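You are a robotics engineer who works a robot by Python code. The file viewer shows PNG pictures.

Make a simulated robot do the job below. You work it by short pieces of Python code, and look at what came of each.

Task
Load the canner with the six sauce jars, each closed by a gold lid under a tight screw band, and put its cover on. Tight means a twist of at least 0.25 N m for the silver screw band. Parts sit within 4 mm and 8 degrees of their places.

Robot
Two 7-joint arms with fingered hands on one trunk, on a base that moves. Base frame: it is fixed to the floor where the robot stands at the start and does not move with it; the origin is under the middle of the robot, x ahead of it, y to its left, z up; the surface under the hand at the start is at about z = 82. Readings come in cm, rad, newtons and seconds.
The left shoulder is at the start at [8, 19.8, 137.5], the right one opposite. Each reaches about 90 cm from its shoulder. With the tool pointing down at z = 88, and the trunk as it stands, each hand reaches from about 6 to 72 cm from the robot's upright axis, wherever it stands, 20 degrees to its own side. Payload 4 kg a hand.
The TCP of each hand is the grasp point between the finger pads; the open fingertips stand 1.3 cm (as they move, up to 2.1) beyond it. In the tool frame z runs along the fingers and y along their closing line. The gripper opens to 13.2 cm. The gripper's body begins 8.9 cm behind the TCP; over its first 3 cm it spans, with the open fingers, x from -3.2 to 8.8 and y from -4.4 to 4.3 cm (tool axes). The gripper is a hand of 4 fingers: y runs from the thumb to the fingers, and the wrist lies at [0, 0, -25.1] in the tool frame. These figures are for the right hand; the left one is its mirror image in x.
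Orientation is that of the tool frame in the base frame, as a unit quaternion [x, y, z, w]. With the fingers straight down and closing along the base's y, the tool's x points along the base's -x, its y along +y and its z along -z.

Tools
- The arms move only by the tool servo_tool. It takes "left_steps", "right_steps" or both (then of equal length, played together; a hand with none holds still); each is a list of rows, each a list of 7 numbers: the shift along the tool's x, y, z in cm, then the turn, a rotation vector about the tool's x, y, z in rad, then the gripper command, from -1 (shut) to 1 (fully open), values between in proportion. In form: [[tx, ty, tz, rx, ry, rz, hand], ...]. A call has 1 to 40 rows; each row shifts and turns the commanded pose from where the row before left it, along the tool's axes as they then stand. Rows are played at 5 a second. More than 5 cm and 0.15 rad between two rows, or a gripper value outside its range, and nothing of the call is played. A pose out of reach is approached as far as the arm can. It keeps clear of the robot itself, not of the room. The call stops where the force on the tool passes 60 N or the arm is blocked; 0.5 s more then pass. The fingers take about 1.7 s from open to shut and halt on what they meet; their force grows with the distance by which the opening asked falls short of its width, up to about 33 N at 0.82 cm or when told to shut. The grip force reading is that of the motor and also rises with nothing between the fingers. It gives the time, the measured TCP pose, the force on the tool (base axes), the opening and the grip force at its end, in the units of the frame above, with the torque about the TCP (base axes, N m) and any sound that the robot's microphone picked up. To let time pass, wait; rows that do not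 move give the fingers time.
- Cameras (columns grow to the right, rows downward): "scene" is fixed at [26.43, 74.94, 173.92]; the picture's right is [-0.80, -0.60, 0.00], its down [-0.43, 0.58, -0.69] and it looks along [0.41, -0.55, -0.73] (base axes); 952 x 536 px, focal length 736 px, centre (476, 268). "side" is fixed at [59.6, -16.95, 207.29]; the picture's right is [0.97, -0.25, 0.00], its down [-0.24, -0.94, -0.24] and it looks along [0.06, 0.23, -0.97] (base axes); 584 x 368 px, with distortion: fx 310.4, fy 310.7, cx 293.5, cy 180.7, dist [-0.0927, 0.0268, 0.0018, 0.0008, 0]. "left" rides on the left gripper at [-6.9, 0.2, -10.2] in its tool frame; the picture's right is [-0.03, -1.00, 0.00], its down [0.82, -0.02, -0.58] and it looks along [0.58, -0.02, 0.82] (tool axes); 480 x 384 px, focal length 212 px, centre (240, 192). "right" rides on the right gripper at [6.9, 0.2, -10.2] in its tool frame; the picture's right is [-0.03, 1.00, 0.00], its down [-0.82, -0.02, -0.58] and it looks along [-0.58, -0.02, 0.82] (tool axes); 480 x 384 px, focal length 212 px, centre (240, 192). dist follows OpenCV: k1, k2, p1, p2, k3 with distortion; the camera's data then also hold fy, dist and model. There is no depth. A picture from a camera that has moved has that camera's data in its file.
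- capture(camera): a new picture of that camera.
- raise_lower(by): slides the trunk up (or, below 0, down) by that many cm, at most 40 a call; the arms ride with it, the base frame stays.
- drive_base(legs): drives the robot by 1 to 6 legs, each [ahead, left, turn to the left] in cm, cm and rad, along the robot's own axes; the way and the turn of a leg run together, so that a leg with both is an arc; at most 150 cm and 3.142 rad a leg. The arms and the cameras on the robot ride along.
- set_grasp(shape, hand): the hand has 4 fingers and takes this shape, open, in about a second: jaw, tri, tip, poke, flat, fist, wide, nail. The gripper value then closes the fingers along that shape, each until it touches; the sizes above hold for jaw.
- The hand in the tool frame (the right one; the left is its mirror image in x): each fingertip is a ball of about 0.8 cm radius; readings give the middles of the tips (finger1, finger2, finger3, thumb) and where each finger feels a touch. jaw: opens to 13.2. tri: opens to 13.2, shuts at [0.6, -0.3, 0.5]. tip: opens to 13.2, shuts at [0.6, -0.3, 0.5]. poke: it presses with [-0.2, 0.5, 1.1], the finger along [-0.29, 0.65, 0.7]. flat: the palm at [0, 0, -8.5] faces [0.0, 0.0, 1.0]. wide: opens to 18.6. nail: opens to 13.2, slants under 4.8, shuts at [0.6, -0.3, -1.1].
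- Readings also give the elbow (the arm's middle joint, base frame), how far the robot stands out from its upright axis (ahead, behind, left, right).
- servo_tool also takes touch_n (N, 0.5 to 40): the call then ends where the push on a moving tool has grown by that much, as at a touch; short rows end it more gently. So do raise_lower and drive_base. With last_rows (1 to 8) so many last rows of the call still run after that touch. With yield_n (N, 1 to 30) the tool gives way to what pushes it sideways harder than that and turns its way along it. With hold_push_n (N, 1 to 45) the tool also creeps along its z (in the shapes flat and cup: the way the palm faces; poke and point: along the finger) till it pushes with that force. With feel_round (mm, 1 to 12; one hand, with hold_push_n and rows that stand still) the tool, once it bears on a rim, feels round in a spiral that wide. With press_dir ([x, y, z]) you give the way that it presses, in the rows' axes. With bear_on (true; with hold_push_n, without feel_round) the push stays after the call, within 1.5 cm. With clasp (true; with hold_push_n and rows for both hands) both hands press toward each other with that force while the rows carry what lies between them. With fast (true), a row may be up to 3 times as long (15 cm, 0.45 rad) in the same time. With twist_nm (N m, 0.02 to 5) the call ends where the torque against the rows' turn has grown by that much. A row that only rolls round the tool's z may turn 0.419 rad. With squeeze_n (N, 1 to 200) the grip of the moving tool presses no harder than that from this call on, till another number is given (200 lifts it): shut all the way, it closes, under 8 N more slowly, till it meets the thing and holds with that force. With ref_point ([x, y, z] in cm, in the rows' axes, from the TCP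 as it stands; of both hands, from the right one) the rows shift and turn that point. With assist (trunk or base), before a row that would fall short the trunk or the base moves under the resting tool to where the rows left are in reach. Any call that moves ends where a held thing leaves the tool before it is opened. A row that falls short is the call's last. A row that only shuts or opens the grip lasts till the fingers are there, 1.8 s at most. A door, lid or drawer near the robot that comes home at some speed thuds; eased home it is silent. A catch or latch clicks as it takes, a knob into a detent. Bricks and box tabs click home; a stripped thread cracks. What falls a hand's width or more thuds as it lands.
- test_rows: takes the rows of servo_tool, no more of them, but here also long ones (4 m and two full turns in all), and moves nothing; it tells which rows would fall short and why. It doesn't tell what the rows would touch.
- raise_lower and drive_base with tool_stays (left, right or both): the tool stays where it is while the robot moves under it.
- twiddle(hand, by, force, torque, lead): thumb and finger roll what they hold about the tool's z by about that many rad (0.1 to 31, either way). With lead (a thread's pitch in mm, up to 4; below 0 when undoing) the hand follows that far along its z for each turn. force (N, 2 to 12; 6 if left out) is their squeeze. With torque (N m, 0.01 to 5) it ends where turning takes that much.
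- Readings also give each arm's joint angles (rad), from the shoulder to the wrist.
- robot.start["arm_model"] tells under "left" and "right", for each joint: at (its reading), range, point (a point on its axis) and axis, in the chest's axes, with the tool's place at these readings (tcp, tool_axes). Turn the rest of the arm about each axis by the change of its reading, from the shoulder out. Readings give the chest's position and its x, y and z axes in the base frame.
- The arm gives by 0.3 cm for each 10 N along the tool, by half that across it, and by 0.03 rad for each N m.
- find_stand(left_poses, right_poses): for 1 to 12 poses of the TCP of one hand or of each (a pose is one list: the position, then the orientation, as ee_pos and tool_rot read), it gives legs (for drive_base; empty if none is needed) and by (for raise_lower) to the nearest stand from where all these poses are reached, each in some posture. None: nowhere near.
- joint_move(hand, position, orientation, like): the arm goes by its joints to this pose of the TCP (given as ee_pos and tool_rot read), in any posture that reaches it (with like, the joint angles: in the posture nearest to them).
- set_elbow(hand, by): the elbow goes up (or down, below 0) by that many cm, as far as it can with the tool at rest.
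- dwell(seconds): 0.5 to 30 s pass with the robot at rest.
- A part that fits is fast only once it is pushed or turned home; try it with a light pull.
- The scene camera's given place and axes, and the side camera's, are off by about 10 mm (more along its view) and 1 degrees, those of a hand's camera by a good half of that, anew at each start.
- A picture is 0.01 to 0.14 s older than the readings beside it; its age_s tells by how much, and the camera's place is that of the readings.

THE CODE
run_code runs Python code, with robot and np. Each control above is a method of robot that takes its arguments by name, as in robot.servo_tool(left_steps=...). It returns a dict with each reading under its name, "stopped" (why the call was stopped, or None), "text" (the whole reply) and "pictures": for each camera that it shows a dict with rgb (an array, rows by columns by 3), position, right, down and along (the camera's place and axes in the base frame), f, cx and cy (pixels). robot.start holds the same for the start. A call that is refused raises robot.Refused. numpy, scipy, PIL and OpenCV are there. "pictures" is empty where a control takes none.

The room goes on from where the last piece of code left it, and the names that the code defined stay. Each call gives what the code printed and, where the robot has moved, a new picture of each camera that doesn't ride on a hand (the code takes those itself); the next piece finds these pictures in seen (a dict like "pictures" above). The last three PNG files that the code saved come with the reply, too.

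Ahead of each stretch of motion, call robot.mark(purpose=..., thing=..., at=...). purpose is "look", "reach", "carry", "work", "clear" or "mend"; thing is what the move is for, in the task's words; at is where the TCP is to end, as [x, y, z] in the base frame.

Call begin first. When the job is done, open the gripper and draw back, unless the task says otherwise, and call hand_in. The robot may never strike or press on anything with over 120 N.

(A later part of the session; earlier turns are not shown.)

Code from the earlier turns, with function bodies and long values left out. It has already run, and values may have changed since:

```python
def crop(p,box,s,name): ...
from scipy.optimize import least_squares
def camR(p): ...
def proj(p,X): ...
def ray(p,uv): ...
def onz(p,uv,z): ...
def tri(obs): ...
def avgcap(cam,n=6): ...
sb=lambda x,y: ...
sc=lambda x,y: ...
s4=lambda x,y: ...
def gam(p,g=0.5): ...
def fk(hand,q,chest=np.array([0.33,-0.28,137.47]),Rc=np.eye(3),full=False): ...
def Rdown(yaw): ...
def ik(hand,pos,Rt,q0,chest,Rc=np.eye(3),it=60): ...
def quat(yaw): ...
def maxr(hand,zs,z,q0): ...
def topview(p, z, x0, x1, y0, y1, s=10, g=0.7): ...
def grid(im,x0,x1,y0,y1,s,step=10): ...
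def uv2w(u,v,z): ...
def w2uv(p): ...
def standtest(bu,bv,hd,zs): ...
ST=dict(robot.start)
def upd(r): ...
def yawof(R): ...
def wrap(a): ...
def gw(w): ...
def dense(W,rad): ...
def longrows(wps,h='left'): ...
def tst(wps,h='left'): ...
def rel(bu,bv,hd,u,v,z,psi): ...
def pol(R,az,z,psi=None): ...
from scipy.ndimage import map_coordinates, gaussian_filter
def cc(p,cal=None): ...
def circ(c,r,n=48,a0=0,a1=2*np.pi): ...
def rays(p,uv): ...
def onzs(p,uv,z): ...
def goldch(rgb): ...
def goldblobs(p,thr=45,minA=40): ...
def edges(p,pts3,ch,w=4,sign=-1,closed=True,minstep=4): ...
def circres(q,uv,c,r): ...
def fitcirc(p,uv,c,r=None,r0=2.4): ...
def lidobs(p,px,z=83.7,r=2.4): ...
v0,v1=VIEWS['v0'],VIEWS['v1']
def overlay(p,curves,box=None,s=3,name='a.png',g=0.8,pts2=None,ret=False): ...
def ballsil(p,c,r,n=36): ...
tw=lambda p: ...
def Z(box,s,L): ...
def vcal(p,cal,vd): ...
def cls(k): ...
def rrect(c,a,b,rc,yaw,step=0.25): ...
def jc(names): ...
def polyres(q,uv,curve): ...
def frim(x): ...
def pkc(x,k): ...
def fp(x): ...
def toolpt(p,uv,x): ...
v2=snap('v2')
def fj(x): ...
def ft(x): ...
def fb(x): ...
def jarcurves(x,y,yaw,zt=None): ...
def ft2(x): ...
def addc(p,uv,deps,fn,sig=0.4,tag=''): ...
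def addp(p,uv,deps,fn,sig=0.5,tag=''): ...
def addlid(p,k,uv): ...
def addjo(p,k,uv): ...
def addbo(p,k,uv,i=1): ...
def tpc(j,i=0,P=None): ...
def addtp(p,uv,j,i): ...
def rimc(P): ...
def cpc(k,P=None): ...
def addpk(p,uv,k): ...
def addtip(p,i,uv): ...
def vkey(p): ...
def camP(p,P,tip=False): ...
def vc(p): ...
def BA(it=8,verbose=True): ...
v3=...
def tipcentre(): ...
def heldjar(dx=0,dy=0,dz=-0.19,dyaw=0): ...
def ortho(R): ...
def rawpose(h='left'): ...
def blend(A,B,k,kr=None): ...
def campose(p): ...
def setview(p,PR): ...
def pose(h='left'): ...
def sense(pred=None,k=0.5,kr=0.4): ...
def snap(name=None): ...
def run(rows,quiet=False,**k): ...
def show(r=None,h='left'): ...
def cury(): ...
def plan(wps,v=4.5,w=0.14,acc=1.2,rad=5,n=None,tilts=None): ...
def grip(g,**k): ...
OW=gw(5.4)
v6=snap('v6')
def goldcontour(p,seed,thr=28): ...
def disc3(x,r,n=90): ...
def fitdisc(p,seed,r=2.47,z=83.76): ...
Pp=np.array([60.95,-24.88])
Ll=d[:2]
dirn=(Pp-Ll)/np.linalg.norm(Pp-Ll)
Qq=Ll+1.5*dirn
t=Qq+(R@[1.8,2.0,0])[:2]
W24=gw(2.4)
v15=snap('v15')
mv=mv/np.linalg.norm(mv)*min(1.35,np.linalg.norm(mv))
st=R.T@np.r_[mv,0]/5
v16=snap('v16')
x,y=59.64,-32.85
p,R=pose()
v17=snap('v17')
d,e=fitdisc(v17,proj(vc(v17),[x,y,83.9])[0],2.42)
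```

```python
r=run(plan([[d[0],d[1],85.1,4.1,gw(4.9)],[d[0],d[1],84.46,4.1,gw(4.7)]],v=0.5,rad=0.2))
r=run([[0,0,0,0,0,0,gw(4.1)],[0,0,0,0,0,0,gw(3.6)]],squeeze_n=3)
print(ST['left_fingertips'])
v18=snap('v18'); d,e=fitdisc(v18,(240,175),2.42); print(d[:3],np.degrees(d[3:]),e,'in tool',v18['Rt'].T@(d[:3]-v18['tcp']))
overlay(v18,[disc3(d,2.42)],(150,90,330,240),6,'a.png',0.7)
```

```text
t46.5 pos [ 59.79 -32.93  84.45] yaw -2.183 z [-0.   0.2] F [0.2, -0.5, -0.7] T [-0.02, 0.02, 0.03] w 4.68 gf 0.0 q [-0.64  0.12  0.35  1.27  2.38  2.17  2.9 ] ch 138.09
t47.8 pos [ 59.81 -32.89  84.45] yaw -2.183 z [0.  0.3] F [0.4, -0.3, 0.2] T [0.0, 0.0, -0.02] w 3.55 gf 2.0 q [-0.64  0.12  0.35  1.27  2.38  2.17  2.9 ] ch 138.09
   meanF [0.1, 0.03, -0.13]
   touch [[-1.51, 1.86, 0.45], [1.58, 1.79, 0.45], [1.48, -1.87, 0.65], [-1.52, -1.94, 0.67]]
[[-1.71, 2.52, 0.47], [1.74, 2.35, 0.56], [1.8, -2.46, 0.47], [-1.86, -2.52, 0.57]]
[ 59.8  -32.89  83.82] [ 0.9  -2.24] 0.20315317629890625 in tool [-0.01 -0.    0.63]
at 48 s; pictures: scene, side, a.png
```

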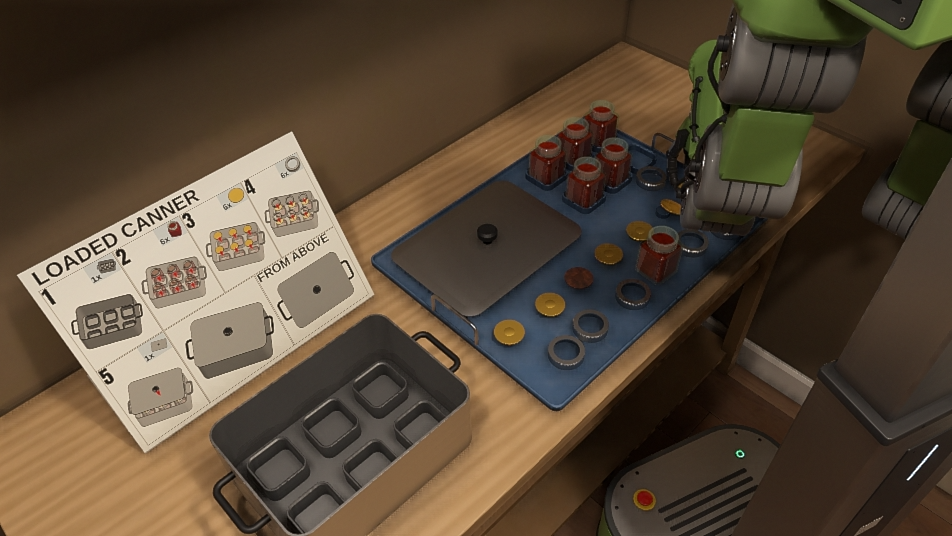

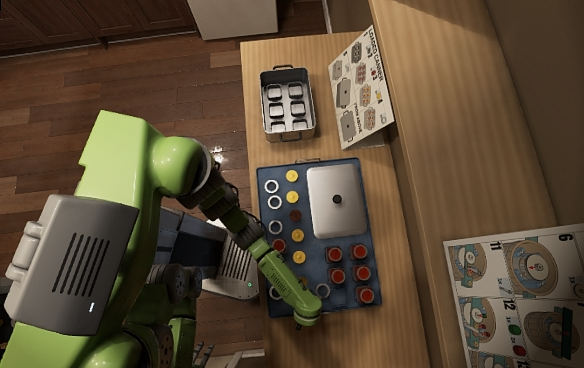

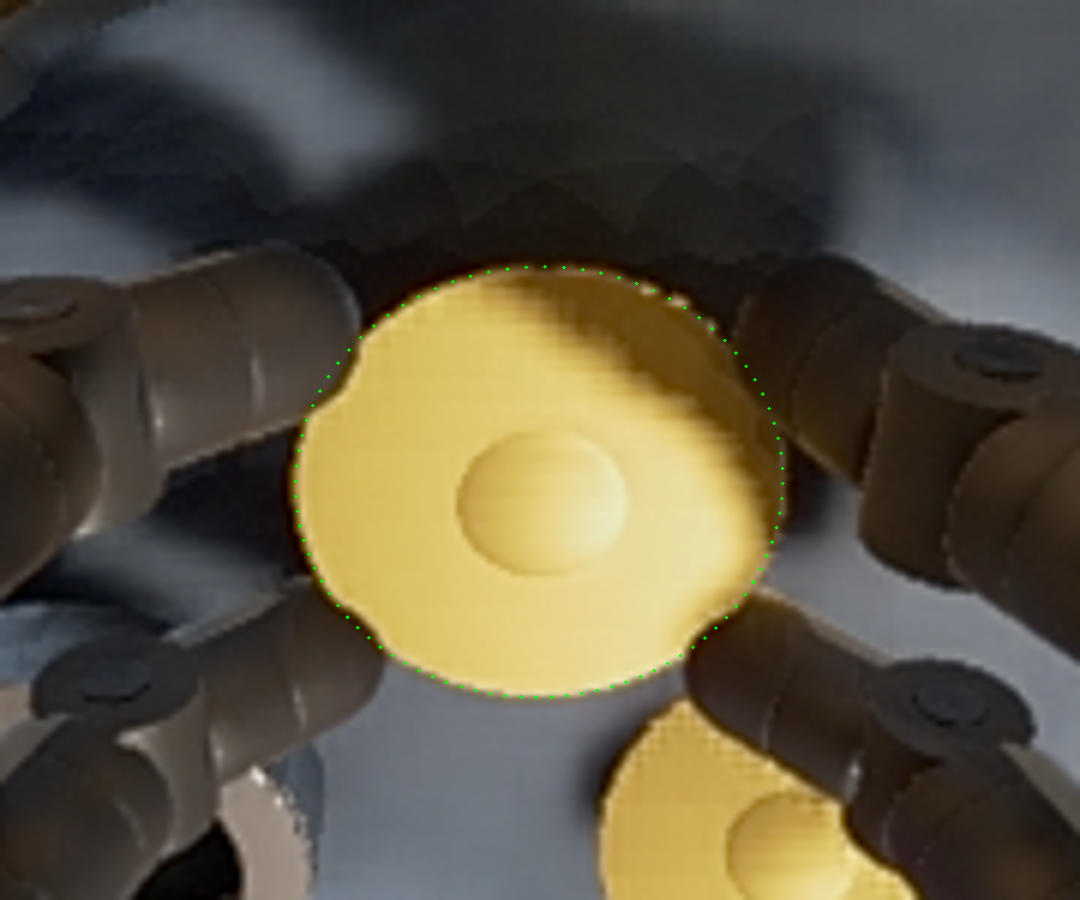

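```python
GL=gw(3.6)
J=np.array([73.63,-27.78])
robot.mark(purpose='carry',thing='gold lid onto the sauce jar',at=[float(J[0]),float(J[1]),91.75])
p,R=pose()
r=run(plan([[p[0],p[1],95.0,4.1,GL],[J[0],J[1],95.0,4.4,GL],[J[0],J[1],94.2,4.4,GL]],v=3,acc=0.8,rad=[4,1.0]))
v19=snap('v19'); d,e=fitdisc(v19,(240,175),2.42); print(d[:3],np.degrees(d[3:]),e,'in tool',v19['Rt'].T@(d[:3]-v19['tcp']))
overlay(v19,[disc3(d,2.42)]+jarcurves(J[0],J[1],-0.148,90.88),(150,60,330,240),6,'a.png',0.7)
```

```text
t50.8 pos [ 73.63 -27.82  94.18] yaw -1.885 z [ 0.2 -0.1] F [-0.7, 0.0, -0.3] T [0.02, -0.02, 0.02] w 3.58 gf 0.5 q [-0.33  0.2   0.53  1.22  2.13  2.53  2.63] ch 138.0
   touch [[-1.42, 1.9, 0.63], None, [1.53, -1.96, 0.65], None]
[ 73.54 -28.14  93.27] [1604.48 -495.22] 0.10088389879442741 in tool [-0.33  0.01  0.91]
at 51 s; pictures: scene, side, a.png
```

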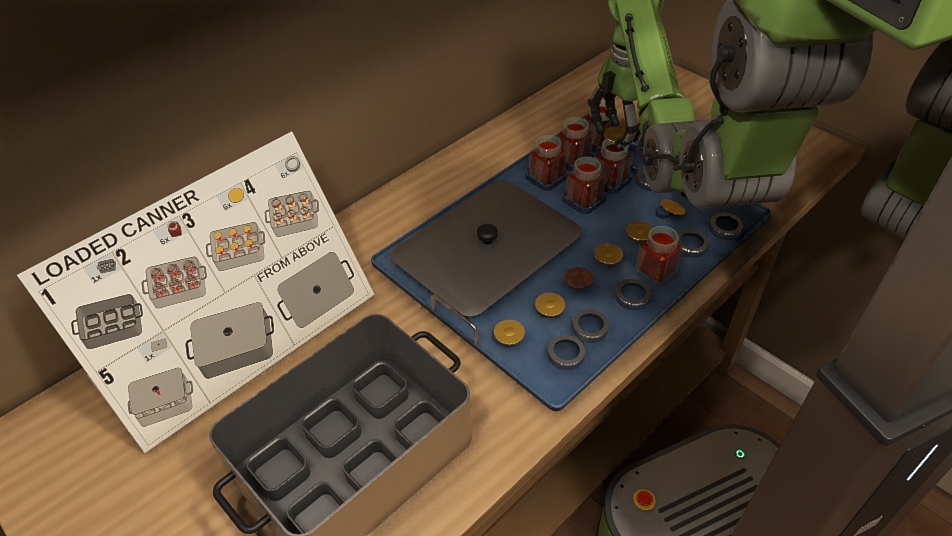

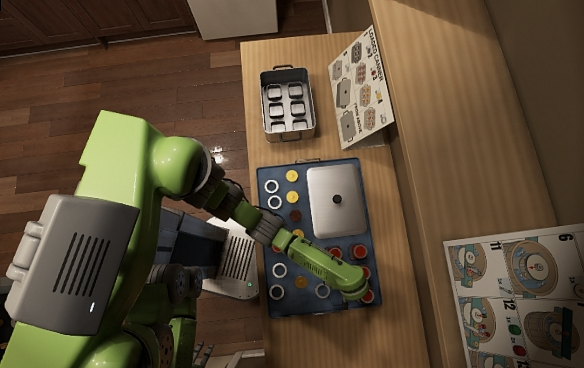

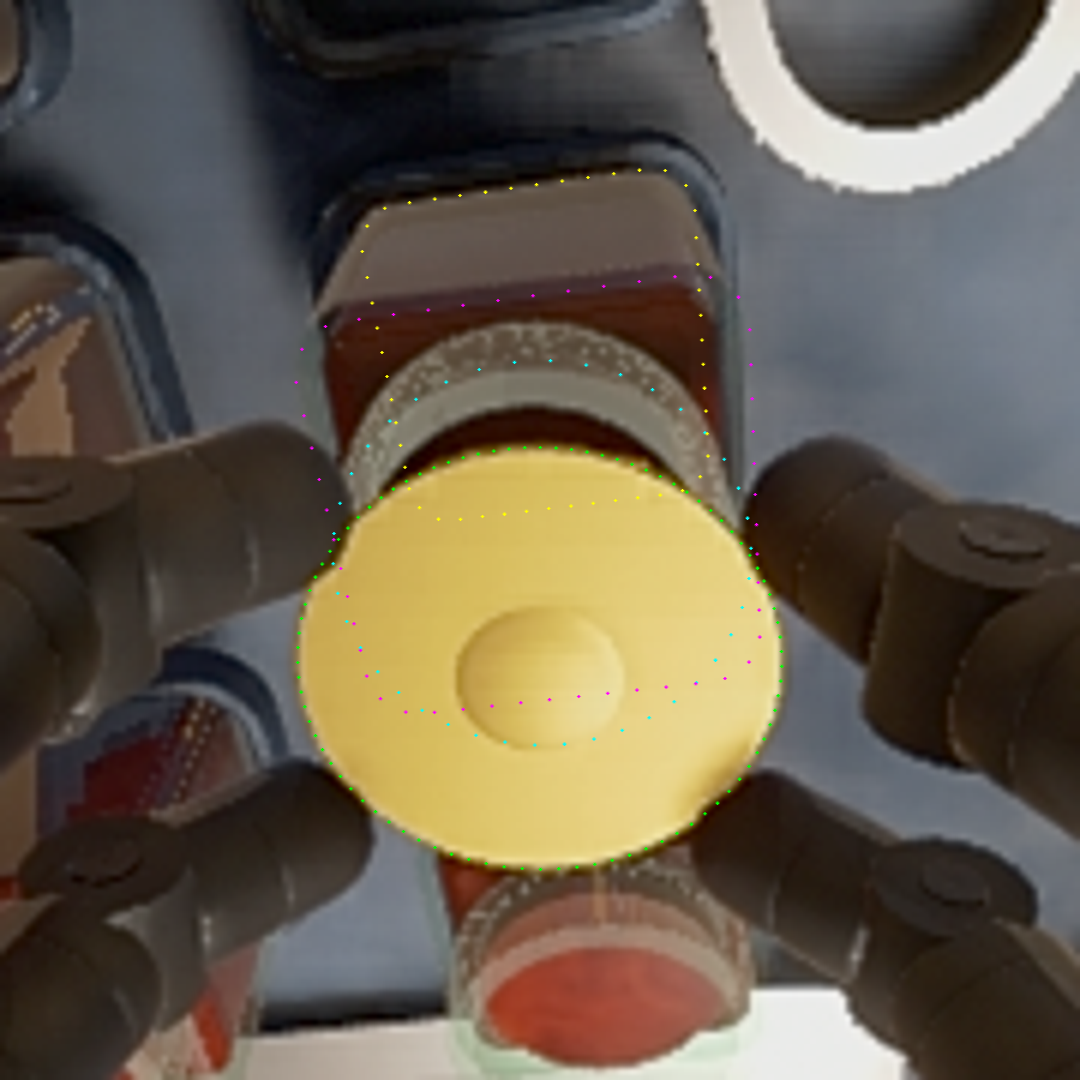

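```python
def fitdisc(p,seed,r=2.42,z=83.9,flat=False):
    q=vc(p); c,g=goldcontour(p,seed); X=onzs(q,c,z).mean(0)
    f=lambda x,uv:np.r_[polyres(q,uv,disc3(x,r)),x[3:]*(300 if flat else 0.5)]
    s=least_squares(f,[*X,0,0],args=(c[::2],),loss='cauchy',f_scale=0.7)
    uv=edges(p,disc3(s.x,r,72),g,2.5)
    s=least_squares(f,s.x,args=(uv,),loss='cauchy',f_scale=0.3); return s.x,np.median(abs(s.fun))
def rep(p,d,e): print('lid',d[:3],'tilt',np.degrees(d[3:]),'e%.2f'%e,'in tool',p['Rt'].T@(d[:3]-p['tcp']))
rep(v19,*fitdisc(v19,(240,175),z=93.6))
J=J+(pose()[1]@[0.03,0.05,0])[:2]
r=run(plan([[J[0],J[1],92.6,4.4,GL],[J[0],J[1],91.75,4.4,GL]],v=0.5,rad=0.2),touch_n=1.5)
print(ST['left_fingertips']); v20=snap('v20'); rep(v20,*fitdisc(v20,(240,175),z=91.2))
overlay(v20,jarcurves(J[0],J[1],-0.148,90.88),(150,60,330,240),5,'a.png',0.7)
```

```text
lid [ 73.64 -27.81  93.47] tilt [0.2  0.57] e0.11 in tool [0.01 0.   0.71]
t52.2 pos [ 73.71 -27.77  91.8 ] yaw -1.884 z [ 0.2 -0.2] F [-0.5, 0.1, -0.3] T [-0.01, -0.04, 0.01] w 3.58 gf 0.9 q [-0.32  0.22  0.44  1.23  2.22  2.42  2.71] ch 138.0
   touch [[-1.43, 1.98, 0.73], None, [1.46, -1.97, 0.67], None]
[[-1.71, 2.52, 0.47], [1.85, 2.6, 0.41], [1.82, -2.51, 0.42], [-1.9, -2.61, 0.5]]
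lid [ 73.72 -27.77  91.11] tilt [0.4  0.55] e0.09 in tool [-0.    0.01  0.69]
at 52 s; pictures: scene, side, a.png
```

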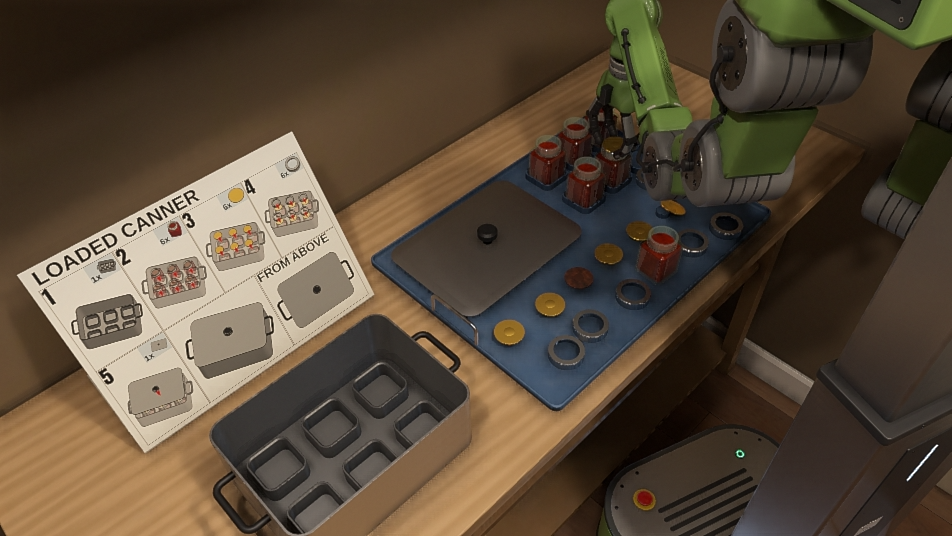

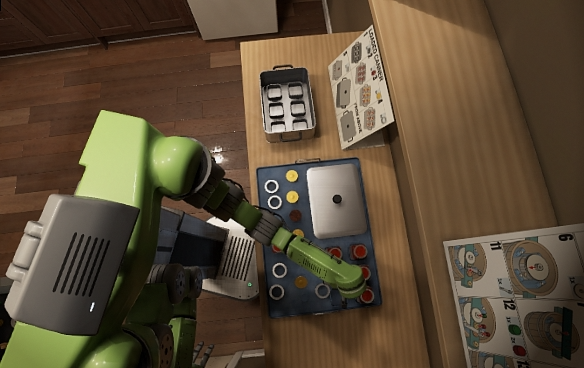

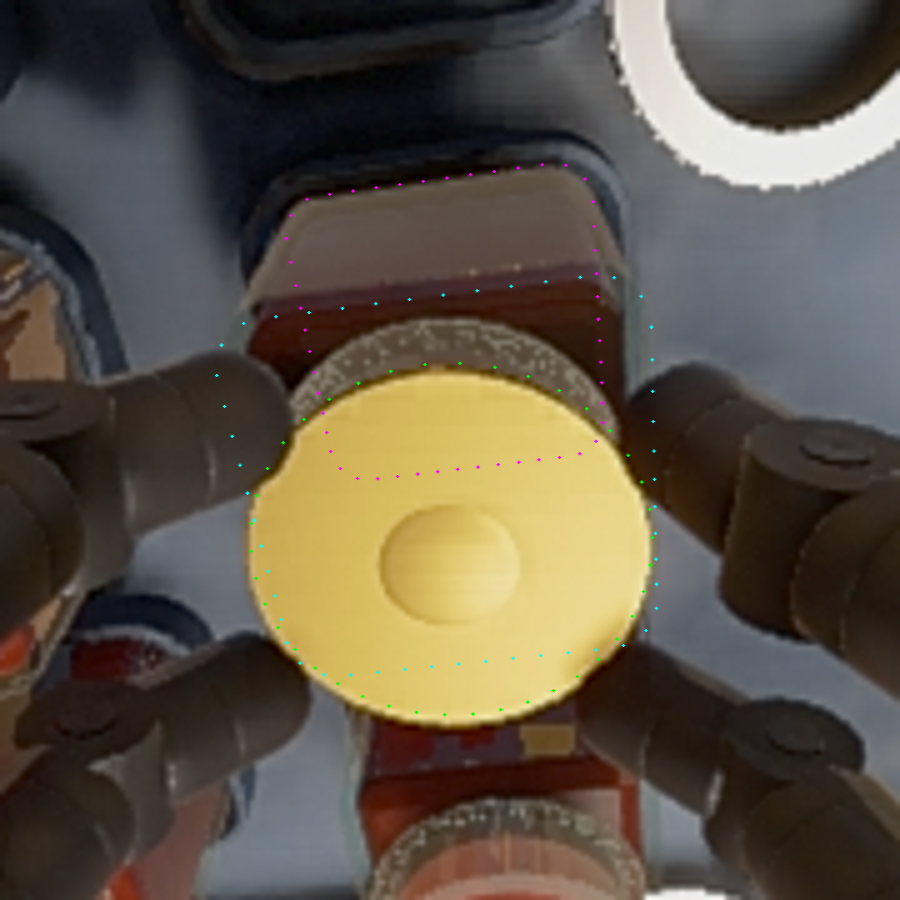

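```python
robot.mark(purpose='clear',thing='gold lid',at=[73.7,-27.8,93.5])
r=grip(gw(5.0))
v21=snap('v21'); d,e=fitdisc(v21,(240,175),z=91.2); rep(v21,d,e); J=d[:2].copy()
def bandfit(p,c0,z=83.9,ro=2.85,ri=2.04,freez=False,search=1.5):
    q=vc(p); a=p['rgb'].astype(float); ch=gaussian_filter(np.log(a[...,0]+8)*60,0.6)
    gy,gx=np.gradient(ch); H,W=ch.shape
    t=np.linspace(0,2*np.pi,60,endpoint=False); u=np.stack([np.cos(t),np.sin(t),0*t],1)
    def score(c):
        s=0
        for rr,sg in ((ro,1),(ri,-1)):
            A=proj(q,c+u*(rr-0.12*sg)); B=proj(q,c+u*(rr+0.12*sg))
            ok=(A[:,0]>1)&(A[:,0]<W-2)&(A[:,1]>1)&(A[:,1]<H-2)
            s+=np.sum(np.clip(map_coordinates(ch,A.T[::-1],order=1,mode='nearest')-map_coordinates(ch,B.T[::-1],order=1,mode='nearest'),-15,25)*ok)
        return s
    g=np.arange(-search,search+0.01,0.15); best=max(((score(np.array([c0[0]+i,c0[1]+j,z])),i,j) for i in g for j in g))
    c=np.array([c0[0]+best[1],c0[1]+best[2],z])
    for w in (3,2):
        eo=edges(p,circ(c,ro,60),ch,w,-1,minstep=3); ei=edges(p,circ(c,ri,48),ch,w,1,minstep=3)
        f=lambda x:np.r_[circres(q,eo,x,ro),circres(q,ei,x,ri),(x[2]-z)*(0.3 if freez else 300)]
        s=least_squares(f,c,loss='cauchy',f_scale=0.4); c=s.x
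    return c,np.median(abs(s.fun)),eo,ei
for p in (v17,v19,v20,v21):
    c,e,eo,ei=bandfit(p,[67.1,-31.7]); print(c,e,len(eo),len(ei))
for p,c0 in ((v17,[51,-28.5]),(v6,[53.1,-20.3]),(v2,[66.7,-30.9]),(v3,[66.7,-30.9]),(v1,[51,-28.5]),(v1,[53.1,-20.3]),(v1,[55.4,-3.7])):
    c,e,eo,ei=bandfit(p,c0,freez=True); print(c,e,len(eo),len(ei),fitcirc(p,eo,c)[1],fitcirc(p,ei,c)[1])
c,e,eo,ei=bandfit(v21,[67.1,-31.7])
overlay(v21,[circ(c,2.85),circ(c,2.04),disc3(d,2.42)],(140,0,420,240),4,'a.png',0.7)
```

```text
t53.0 pos [ 73.71 -27.75  91.82] yaw -1.885 z [ 0.3 -0.3] F [0.4, -0.1, -0.1] T [0.03, 0.02, 0.03] w 4.97 gf 0.1 q [-0.32  0.22  0.44  1.24  2.22  2.42  2.71] ch 138.0
   meanF [-0.11, -0.06, 0.19]
lid [ 73.68 -27.78  91.19] tilt [0.86 0.23] e0.07 in tool [-0.03 -0.02  0.62]
[ 67.4  -31.83  83.9 ] 0.30187689900670805 46 25
[ 67.24 -31.85  83.9 ] 0.3555453003117327 60 48
[ 67.22 -31.8   83.9 ] 0.29960134970426655 58 48
[ 67.2 -31.8  83.9] 0.21543946758131635 57 48
[ 50.04 -27.71  83.8 ] 0.22228439872500366 51 48 2.857295300967857 2.0217727594434205
[ 53.08 -20.29  83.82] 0.12581073854813532 60 48 2.8468574222577723 2.03558907123713
[ 66.72 -30.84  83.87] 0.19414414857302298 60 48 2.866545958754391 2.0320149502922824
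[ 66.71 -30.84  83.93] 0.22956860722418712 58 48 2.8509415425012925 2.019843093206082
[ 50.06 -27.91  83.96] 0.36874151685791623 53 48 2.8793215719507406 1.9869925372550792
[ 53.08 -20.43  83.79] 0.2326355957633378 60 48 2.8742720849945846 2.017193261610891
[55.52 -3.71 83.74] 0.1964610842826171 40 36 2.8734922872061017 2.012161307952305
at 53 s; pictures: scene, side, a.png
```

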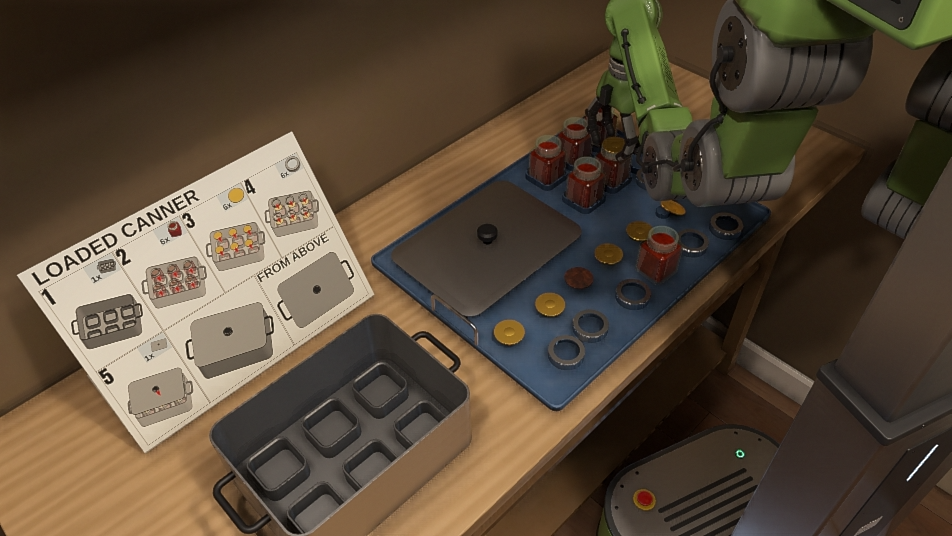

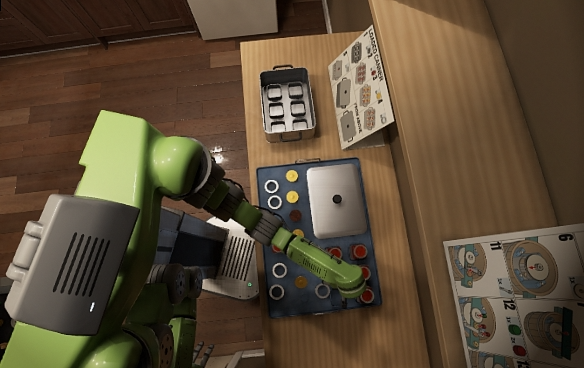

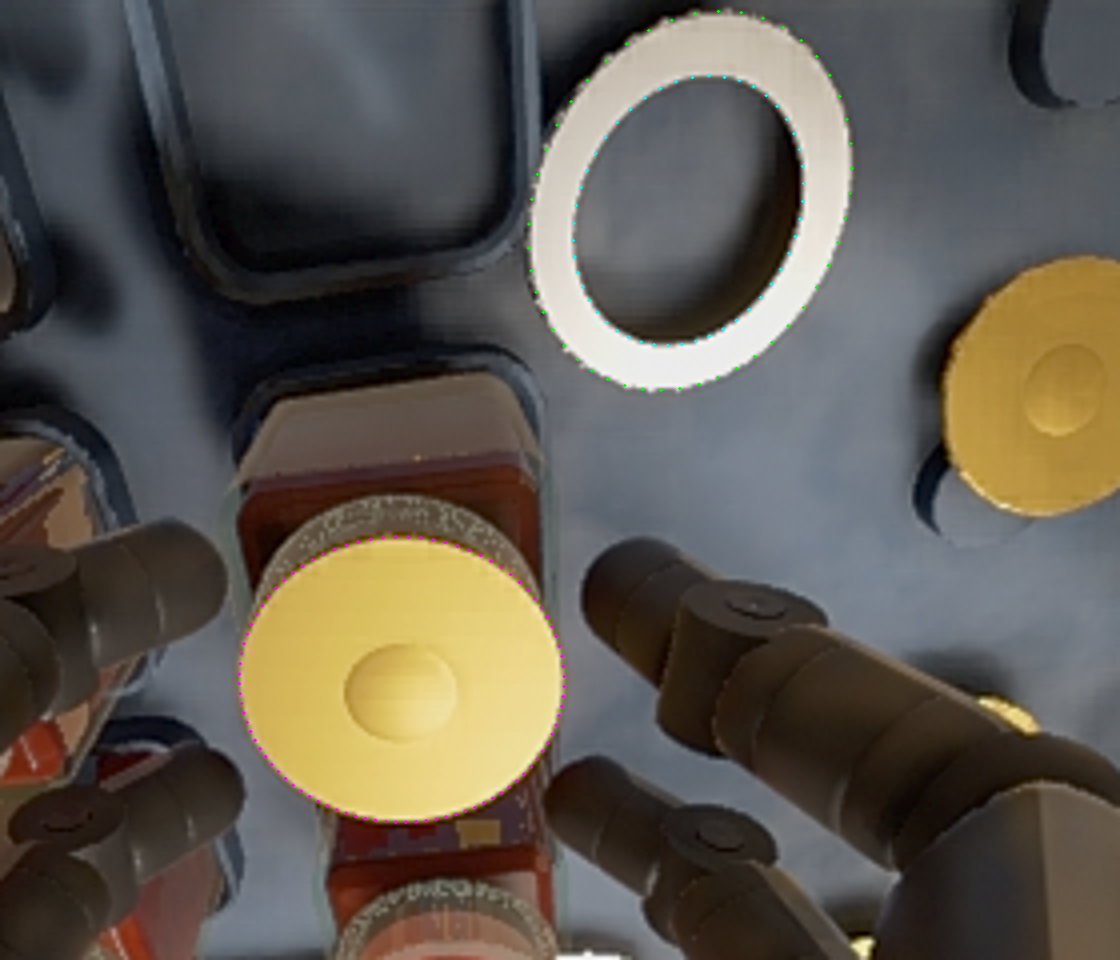

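```python
BO=gw(5.8); TA=-0.148; YA=np.pi+TA
Ut=np.array([np.cos(TA),np.sin(TA)]); Vt=np.array([-np.sin(TA),np.cos(TA)])
B=np.array([67.22,-31.8])-0.18*Ut
robot.mark(purpose='reach',thing='silver screw band',at=[float(B[0]),float(B[1]),84.15])
p,R=pose()
r=run(plan([[p[0],p[1],94.6,4.3,BO],[B[0],B[1],94.6,YA+0.1,BO],[B[0],B[1],92.0,YA,BO],[B[0],B[1],86.0,YA,BO]],rad=[1.5,2,1]))
v22=snap('v22'); c,e,eo,ei=bandfit(v22,[67.2,-31.8],83.85,search=0.45); print(c,e)
B=c[:2]-0.15*Ut
r=run(plan([[B[0],B[1],85.3,YA,BO],[B[0],B[1],84.15,YA,BO]],v=0.6,rad=0.2),touch_n=3)
if not r['stopped']:
    r=run([[0,0,0,0,0,0,gw(4.9)],[0,0,0,0,0,0,gw(4.1)]],squeeze_n=8)
print(ST['left_fingertips'],tipcentre())
v23=snap('v23'); c,e,eo,ei=bandfit(v23,B,83.85,freez=True,search=0.45); print(c,e,v23['Rt'].T@(c-v23['tcp']))
overlay(v23,[circ(c,2.85),circ(c,2.04)],(120,60,360,260),4,'a.png',0.7)
```

```text
t56.9 pos [ 66.98 -31.76  86.04] yaw 2.992 z [-0.1  0.1] F [0.6, -0.7, 0.4] T [0.0, -0.03, 0.0] w 5.75 gf 0.1 q [-0.49  0.15  0.48  1.08  2.41  2.13  1.67] ch 138.39
[ 67.34 -31.93  83.85] 0.41368996362352073
t58.2 pos [ 67.16 -31.94  84.13] yaw 2.993 z [-0.1  0.1] F [-2.0, -0.2, 1.0] T [0.03, -0.03, 0.01] w 5.75 gf 0.1 q [-0.49  0.18  0.43  1.05  2.46  2.04  1.71] ch 138.39
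   touch [None, [2.58, 3.83, 0.33], [2.61, -3.77, 0.33], None]
t59.7 pos [ 67.15 -31.96  84.13] yaw 2.992 z [-0.2  0.1] F [-0.9, 0.3, -0.1] T [-0.03, 0.01, -0.05] w 4.3 gf 7.1 q [-0.49  0.18  0.43  1.05  2.46  2.04  1.71] ch 138.39
   meanF [-1.3, 0.24, 0.17]
   touch [[-1.51, 2.33, 0.47], [1.73, 2.33, 0.44], [1.64, -2.42, 0.59], [-1.63, -2.31, 0.47]]
[[-1.79, 2.85, 0.53], [1.81, 2.75, 0.52], [1.77, -2.88, 0.51], [-1.9, -2.91, 0.5]] [-0.08 -0.06  3.38]
[ 67.32 -31.95  83.92] 0.4004983227115284 [ 0.16 -0.04  0.21]
at 60 s; pictures: scene, side, a.png
```

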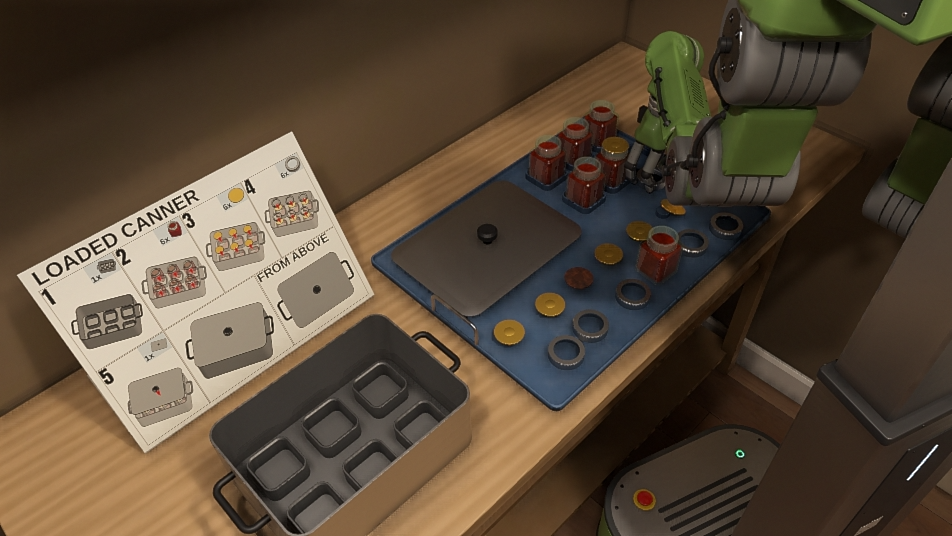

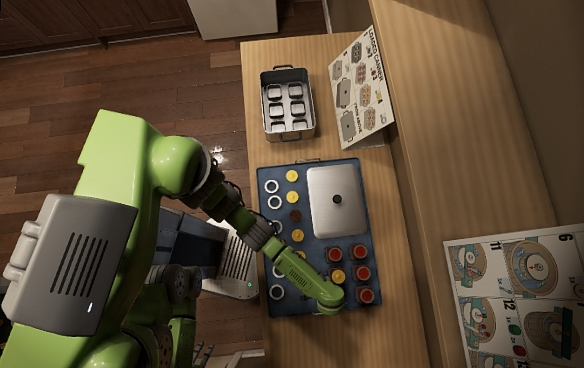

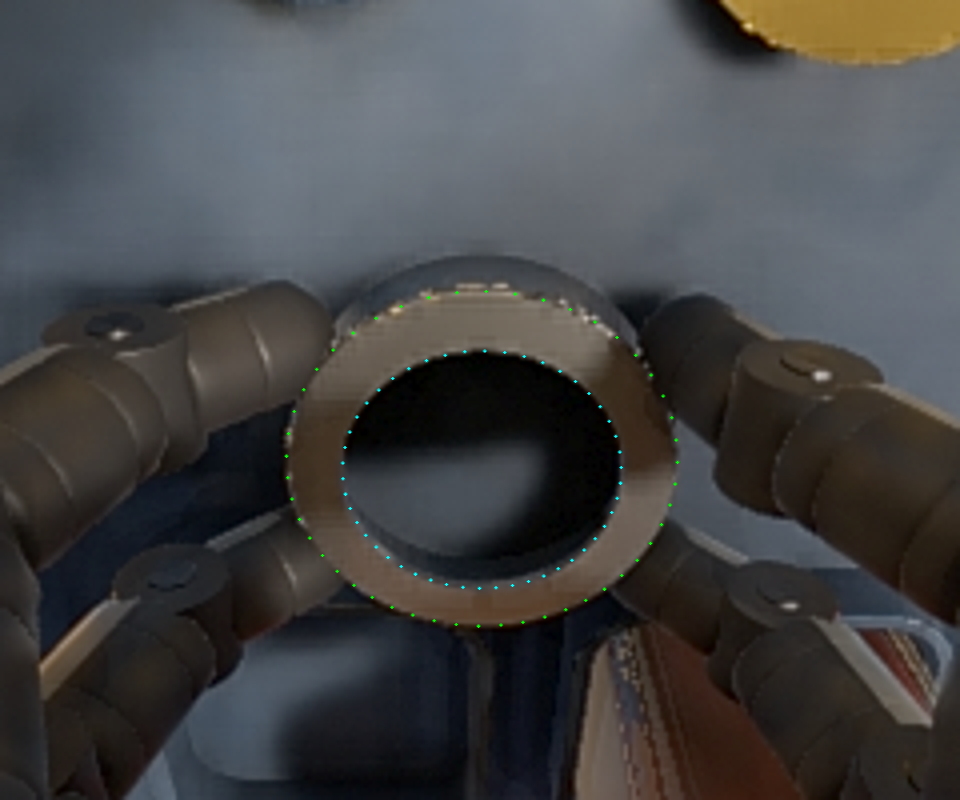

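```python
GB=gw(4.1)
robot.mark(purpose='carry',thing='silver screw band onto the jar',at=[float(J[0]),float(J[1]),92.2])
p,R=pose(); a=p[:2]-0.5*Ut
r=run(plan([[a[0],a[1],87,YA,GB],[a[0],a[1],92.5,YA,GB],[a[0],a[1],95.0,YA+0.3,GB],[J[0],J[1],95.0,4.6,GB],[J[0],J[1],93.9,4.6,GB]],v=3.5,rad=[1,1,1.2,0.6]))
print(ST['left_fingertips'],tipcentre())
v24=snap('v24'); p,R=pose(); c,e,eo,ei=bandfit(v24,p[:2],p[2]-0.25,freez=True,search=0.3); print(c,e,R.T@(c-p))
overlay(v24,[circ(c,2.85),circ(c,2.04),circ([J[0],J[1],91.19],2.42)],(150,70,330,240),6,'a.png',0.7)
```

```text
t63.9 pos [ 73.6  -27.76  93.83] yaw -1.682 z [-0.1 -0.1] F [-1.0, -0.2, 0.0] T [0.03, -0.02, 0.0] w 4.21 gf 4.6 q [-0.32  0.27  0.39  1.32  2.09  2.59  2.79] ch 137.69
   touch [[-1.42, 2.26, 0.5], [1.61, 2.27, 0.47], [1.57, -2.48, 0.47], [-1.61, -2.45, 0.51]]
[[-1.79, 2.85, 0.53], [1.81, 2.75, 0.52], [1.77, -2.88, 0.51], [-1.84, -2.98, 0.47]] [-0.09 -0.07  3.39]
[ 73.57 -27.58  93.6 ] 0.1772523656901366 [ 0.17 -0.05  0.24]
at 64 s; pictures: scene, side, a.png
```

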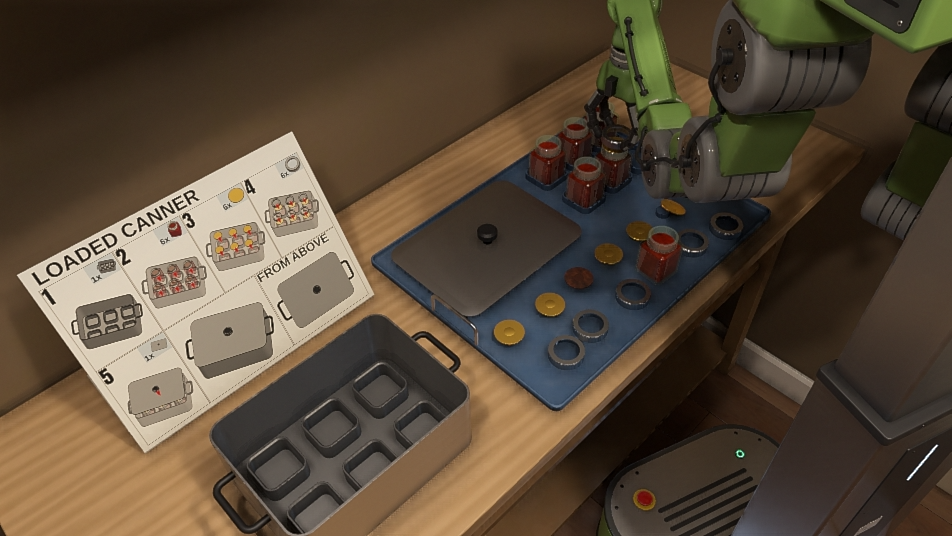

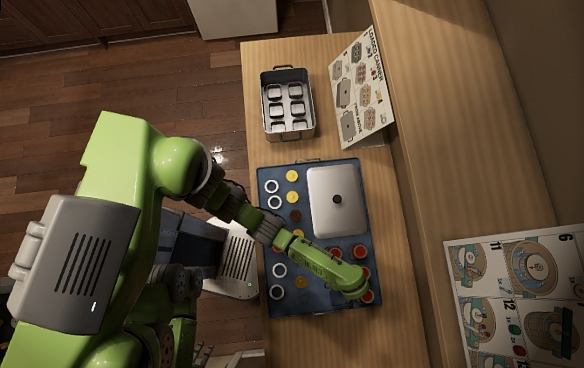

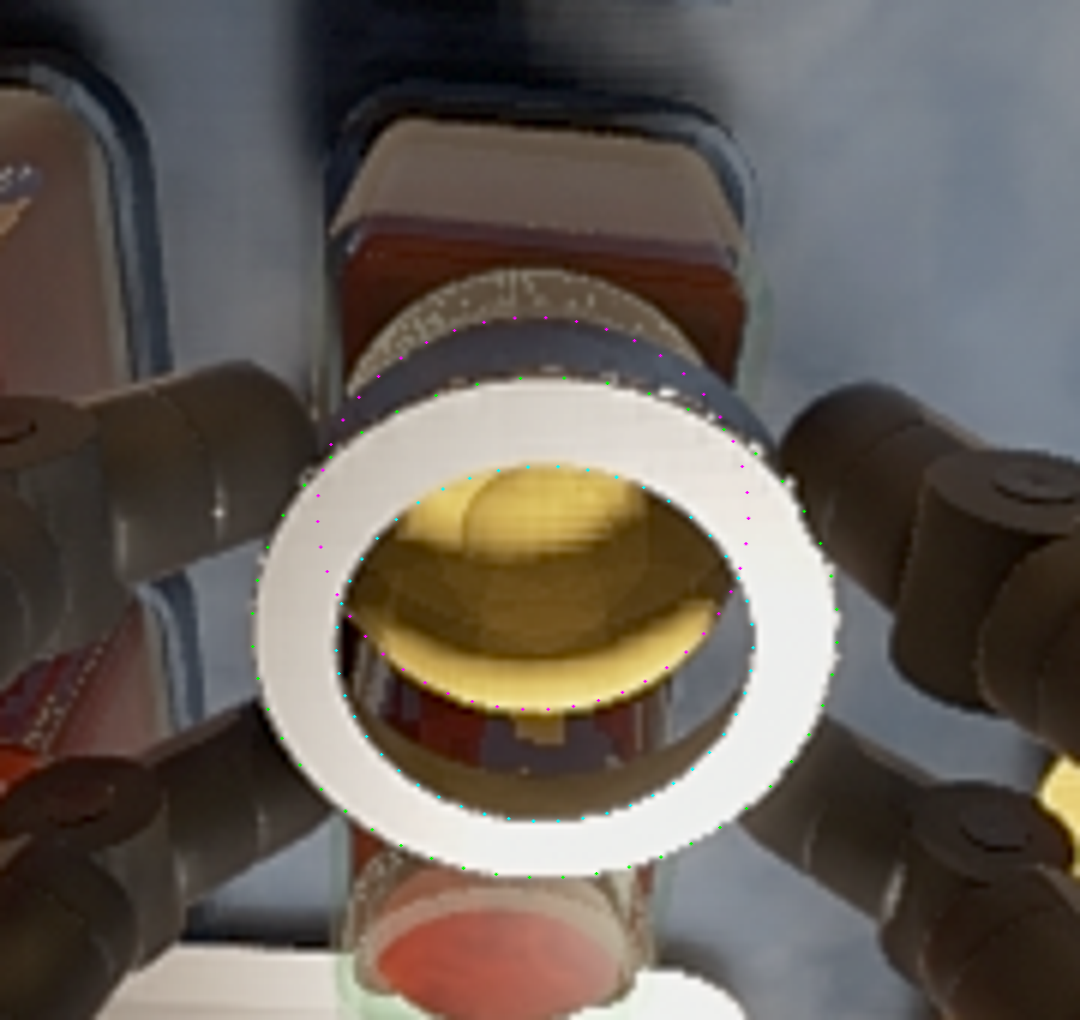

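```python
t=J-(R@[0.05,-0.06,0])[:2]
r=run(plan([[t[0],t[1],93.2,4.6,GB],[t[0],t[1],91.4,4.6,GB]],v=0.35,rad=0.2),touch_n=3)
print(ST['left_fingertips'],tipcentre())
v25=snap('v25'); p,R=pose(); c,e,eo,ei=bandfit(v25,p[:2],p[2]-0.25,freez=True,search=0.3); print(c,e,R.T@(c-p))
overlay(v25,[circ(c,2.85),circ(c,2.04),circ([J[0],J[1],91.33],0.8)],(150,70,330,240),5,'a.png',0.7)
```

```text
t65.8 pos [ 73.73 -27.73  92.12] yaw -1.681 z [-0.2 -0.2] F [0.1, 1.4, -0.4] T [0.03, 0.01, -0.04] w 4.24 gf 5.2 q [-0.32  0.29  0.32  1.32  2.16  2.5   2.86] ch 137.69
   > stopped in row 7 (left hand): the force on the tool changed by as much as was asked; the commanded pose now lies on the row's line, as far along as the tool got
   touch [[-1.53, 2.36, 0.43], [1.59, 2.17, 0.49], [1.53, -2.54, 0.51], [-1.52, -2.43, 0.52]]
[[-1.79, 2.85, 0.53], [1.81, 2.75, 0.52], [1.77, -2.88, 0.51], [-1.91, -2.84, 0.56]] [-0.05 -0.04  3.37]
[ 73.69 -27.57  91.91] 0.24934280611093634 [ 0.16 -0.06  0.21]
at 66 s; pictures: scene, side, a.png
```

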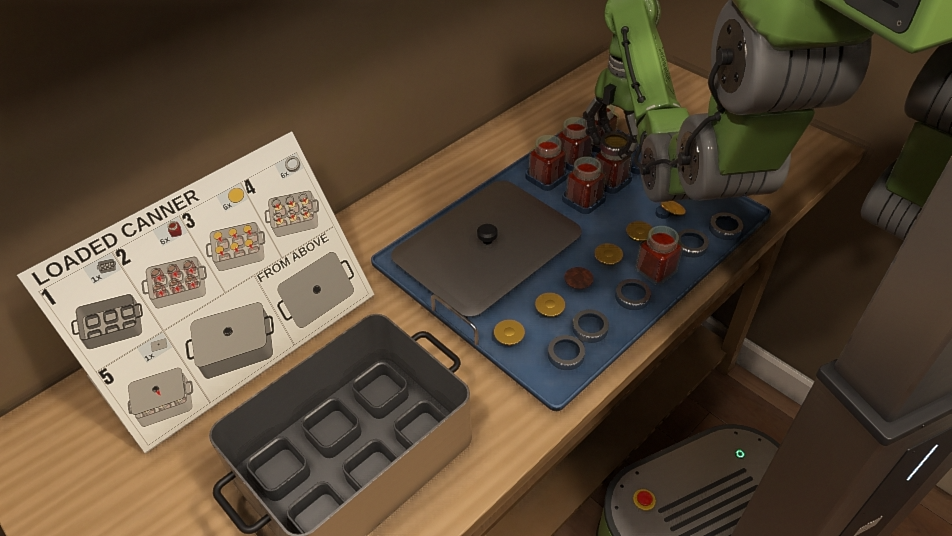

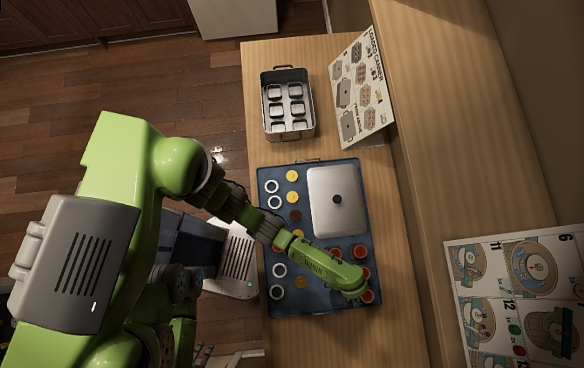

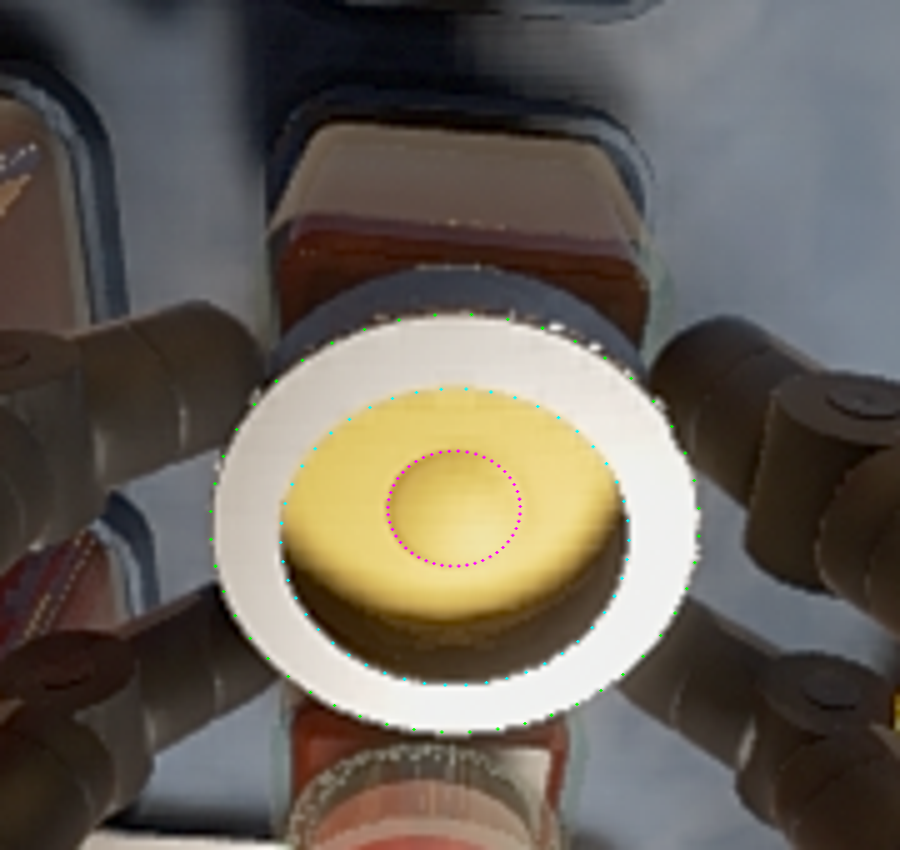

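```python
robot.mark(purpose='work',thing='screw the silver band tight',at=[float(J[0]),float(J[1]),91.7])
y0=cury()
r=run([[0,0,0,0,0,0.1,-1]]+[[0,0,0,0,0,0.2,-1]]*28,hold_push_n=3,twist_nm=0.15,squeeze_n=9)
print('turned',y0-cury(),ST['left_fingertips'])
v26=snap('v26'); p,R=pose(); c,e,eo,ei=bandfit(v26,p[:2],p[2]-0.25,freez=True,search=0.3); print(c,e,R.T@(c-p))
overlay(v26,[circ(c,2.85),circ(c,2.04)],(120,40,360,260),4,'a.png',0.7)
```

```text
t72.1 pos [ 73.77 -27.71  91.54] yaw -1.099 z [-0.2 -0.2] F [-1.0, 0.3, 1.9] T [0.01, 0.01, 0.05] w 4.27 gf 8.9 q [-0.32  0.01  1.02  0.69  2.4   2.15 -2.6 ] ch 137.69
   touch [[-1.57, 2.34, 0.45], [1.6, 2.24, 0.48], [1.53, -2.51, 0.52], [-1.61, -2.37, 0.37]]
turned 5.701560599472309 [[-1.76, 2.72, 0.48], [1.76, 2.72, 0.46], [1.77, -2.88, 0.51], [-1.83, -2.78, 0.56]]
[ 73.65 -27.58  91.39] 0.1952378991090971 [ 0.17 -0.05  0.15]
at 72 s; pictures: scene, side, a.png
```

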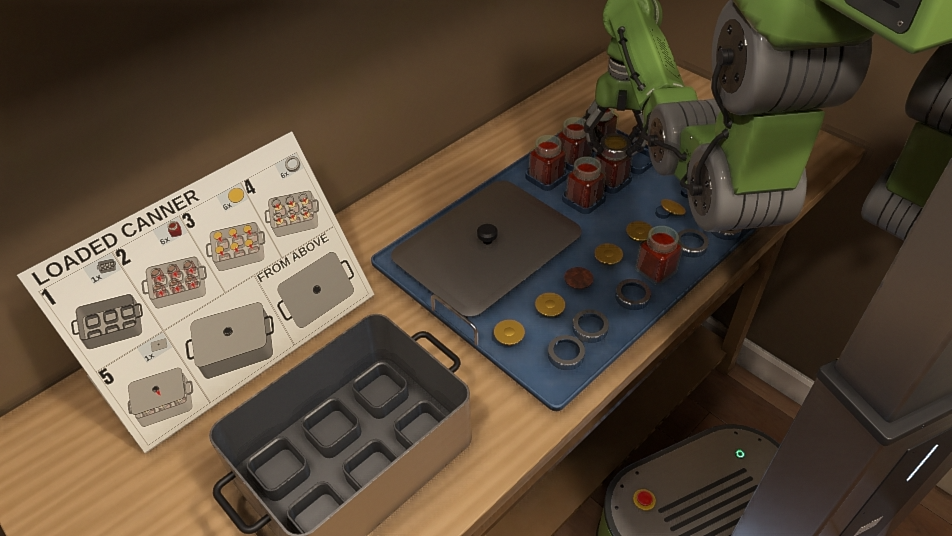

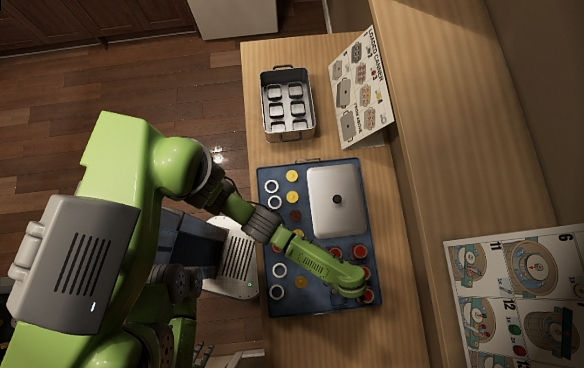

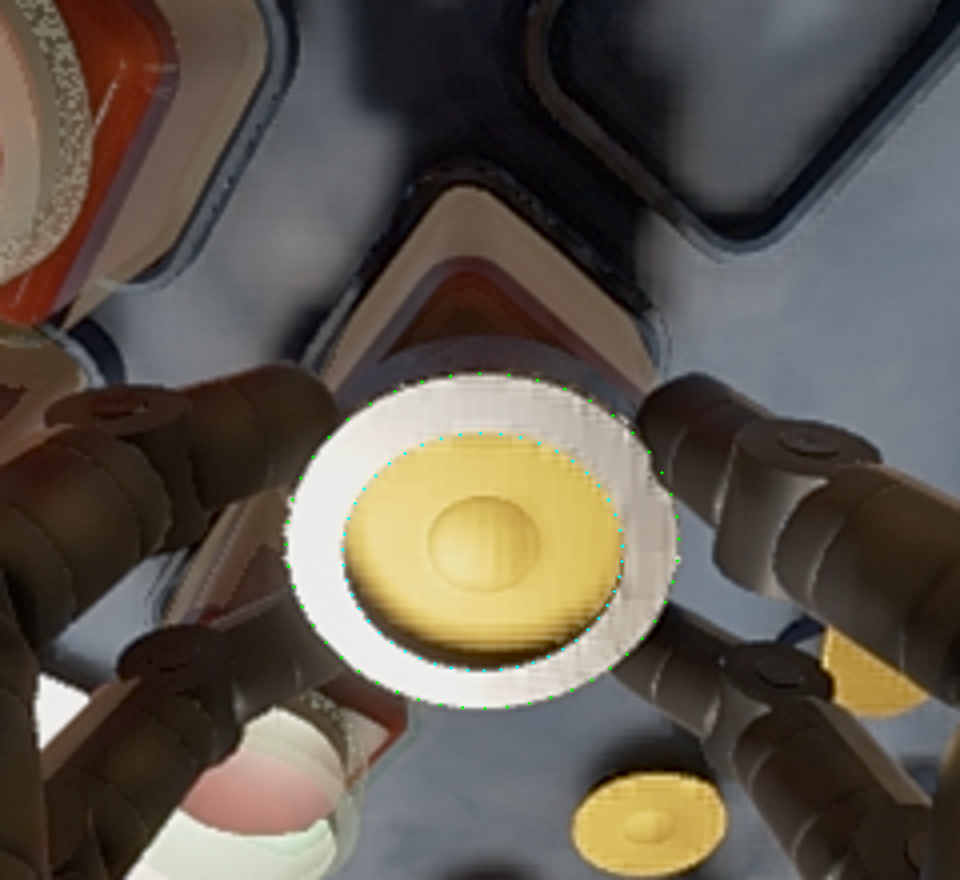

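```python
print([l for l in r['text'].split('\n') if 'allow' in l or 'mean' in l])
y1=cury()
r=run([[0,0,0,0,0,0,-1]]+[[0,0,0,0,0,0.06,-1]]*9,hold_push_n=3,twist_nm=0.3,squeeze_n=16)
print('turned',y1-cury(),y0-cury(),ST['left_fingertips']); print([l for l in r['text'].split('\n') if 'allow' in l or 'mean' in l])
v27=snap('v27'); p,R=pose(); c,e,eo,ei=bandfit(v27,p[:2],p[2]-0.25,freez=True,search=0.3); print(c,e,R.T@(c-p))
```

```text
["left joints allow a turn about the tool's z of: [0.524, -5.76]"]
t74.7 pos [ 73.83 -27.81  91.49] yaw -1.640 z [-0.1 -0.2] F [-0.7, 0.8, 4.1] T [0.03, 0.04, 0.05] w 4.23 gf 15.7 q [-0.32 -0.03  1.31  0.3   2.52  1.94 -3.03] ch 137.72
   touch [[-1.58, 2.35, 0.35], [1.63, 2.19, 0.49], [1.53, -2.37, 0.43], [-1.62, -2.41, 0.43]]
turned 0.5409106128810786 6.2424712123533865 [[-1.79, 2.73, 0.4], [1.83, 2.62, 0.38], [1.81, -2.76, 0.48], [-1.92, -2.75, 0.41]]
["left joints allow a turn about the tool's z of: [0.0, -6.283]"]
[ 73.78 -27.65  91.41] 0.2158745302757292 [ 0.15 -0.06  0.08]
at 75 s; pictures: scene, side
```

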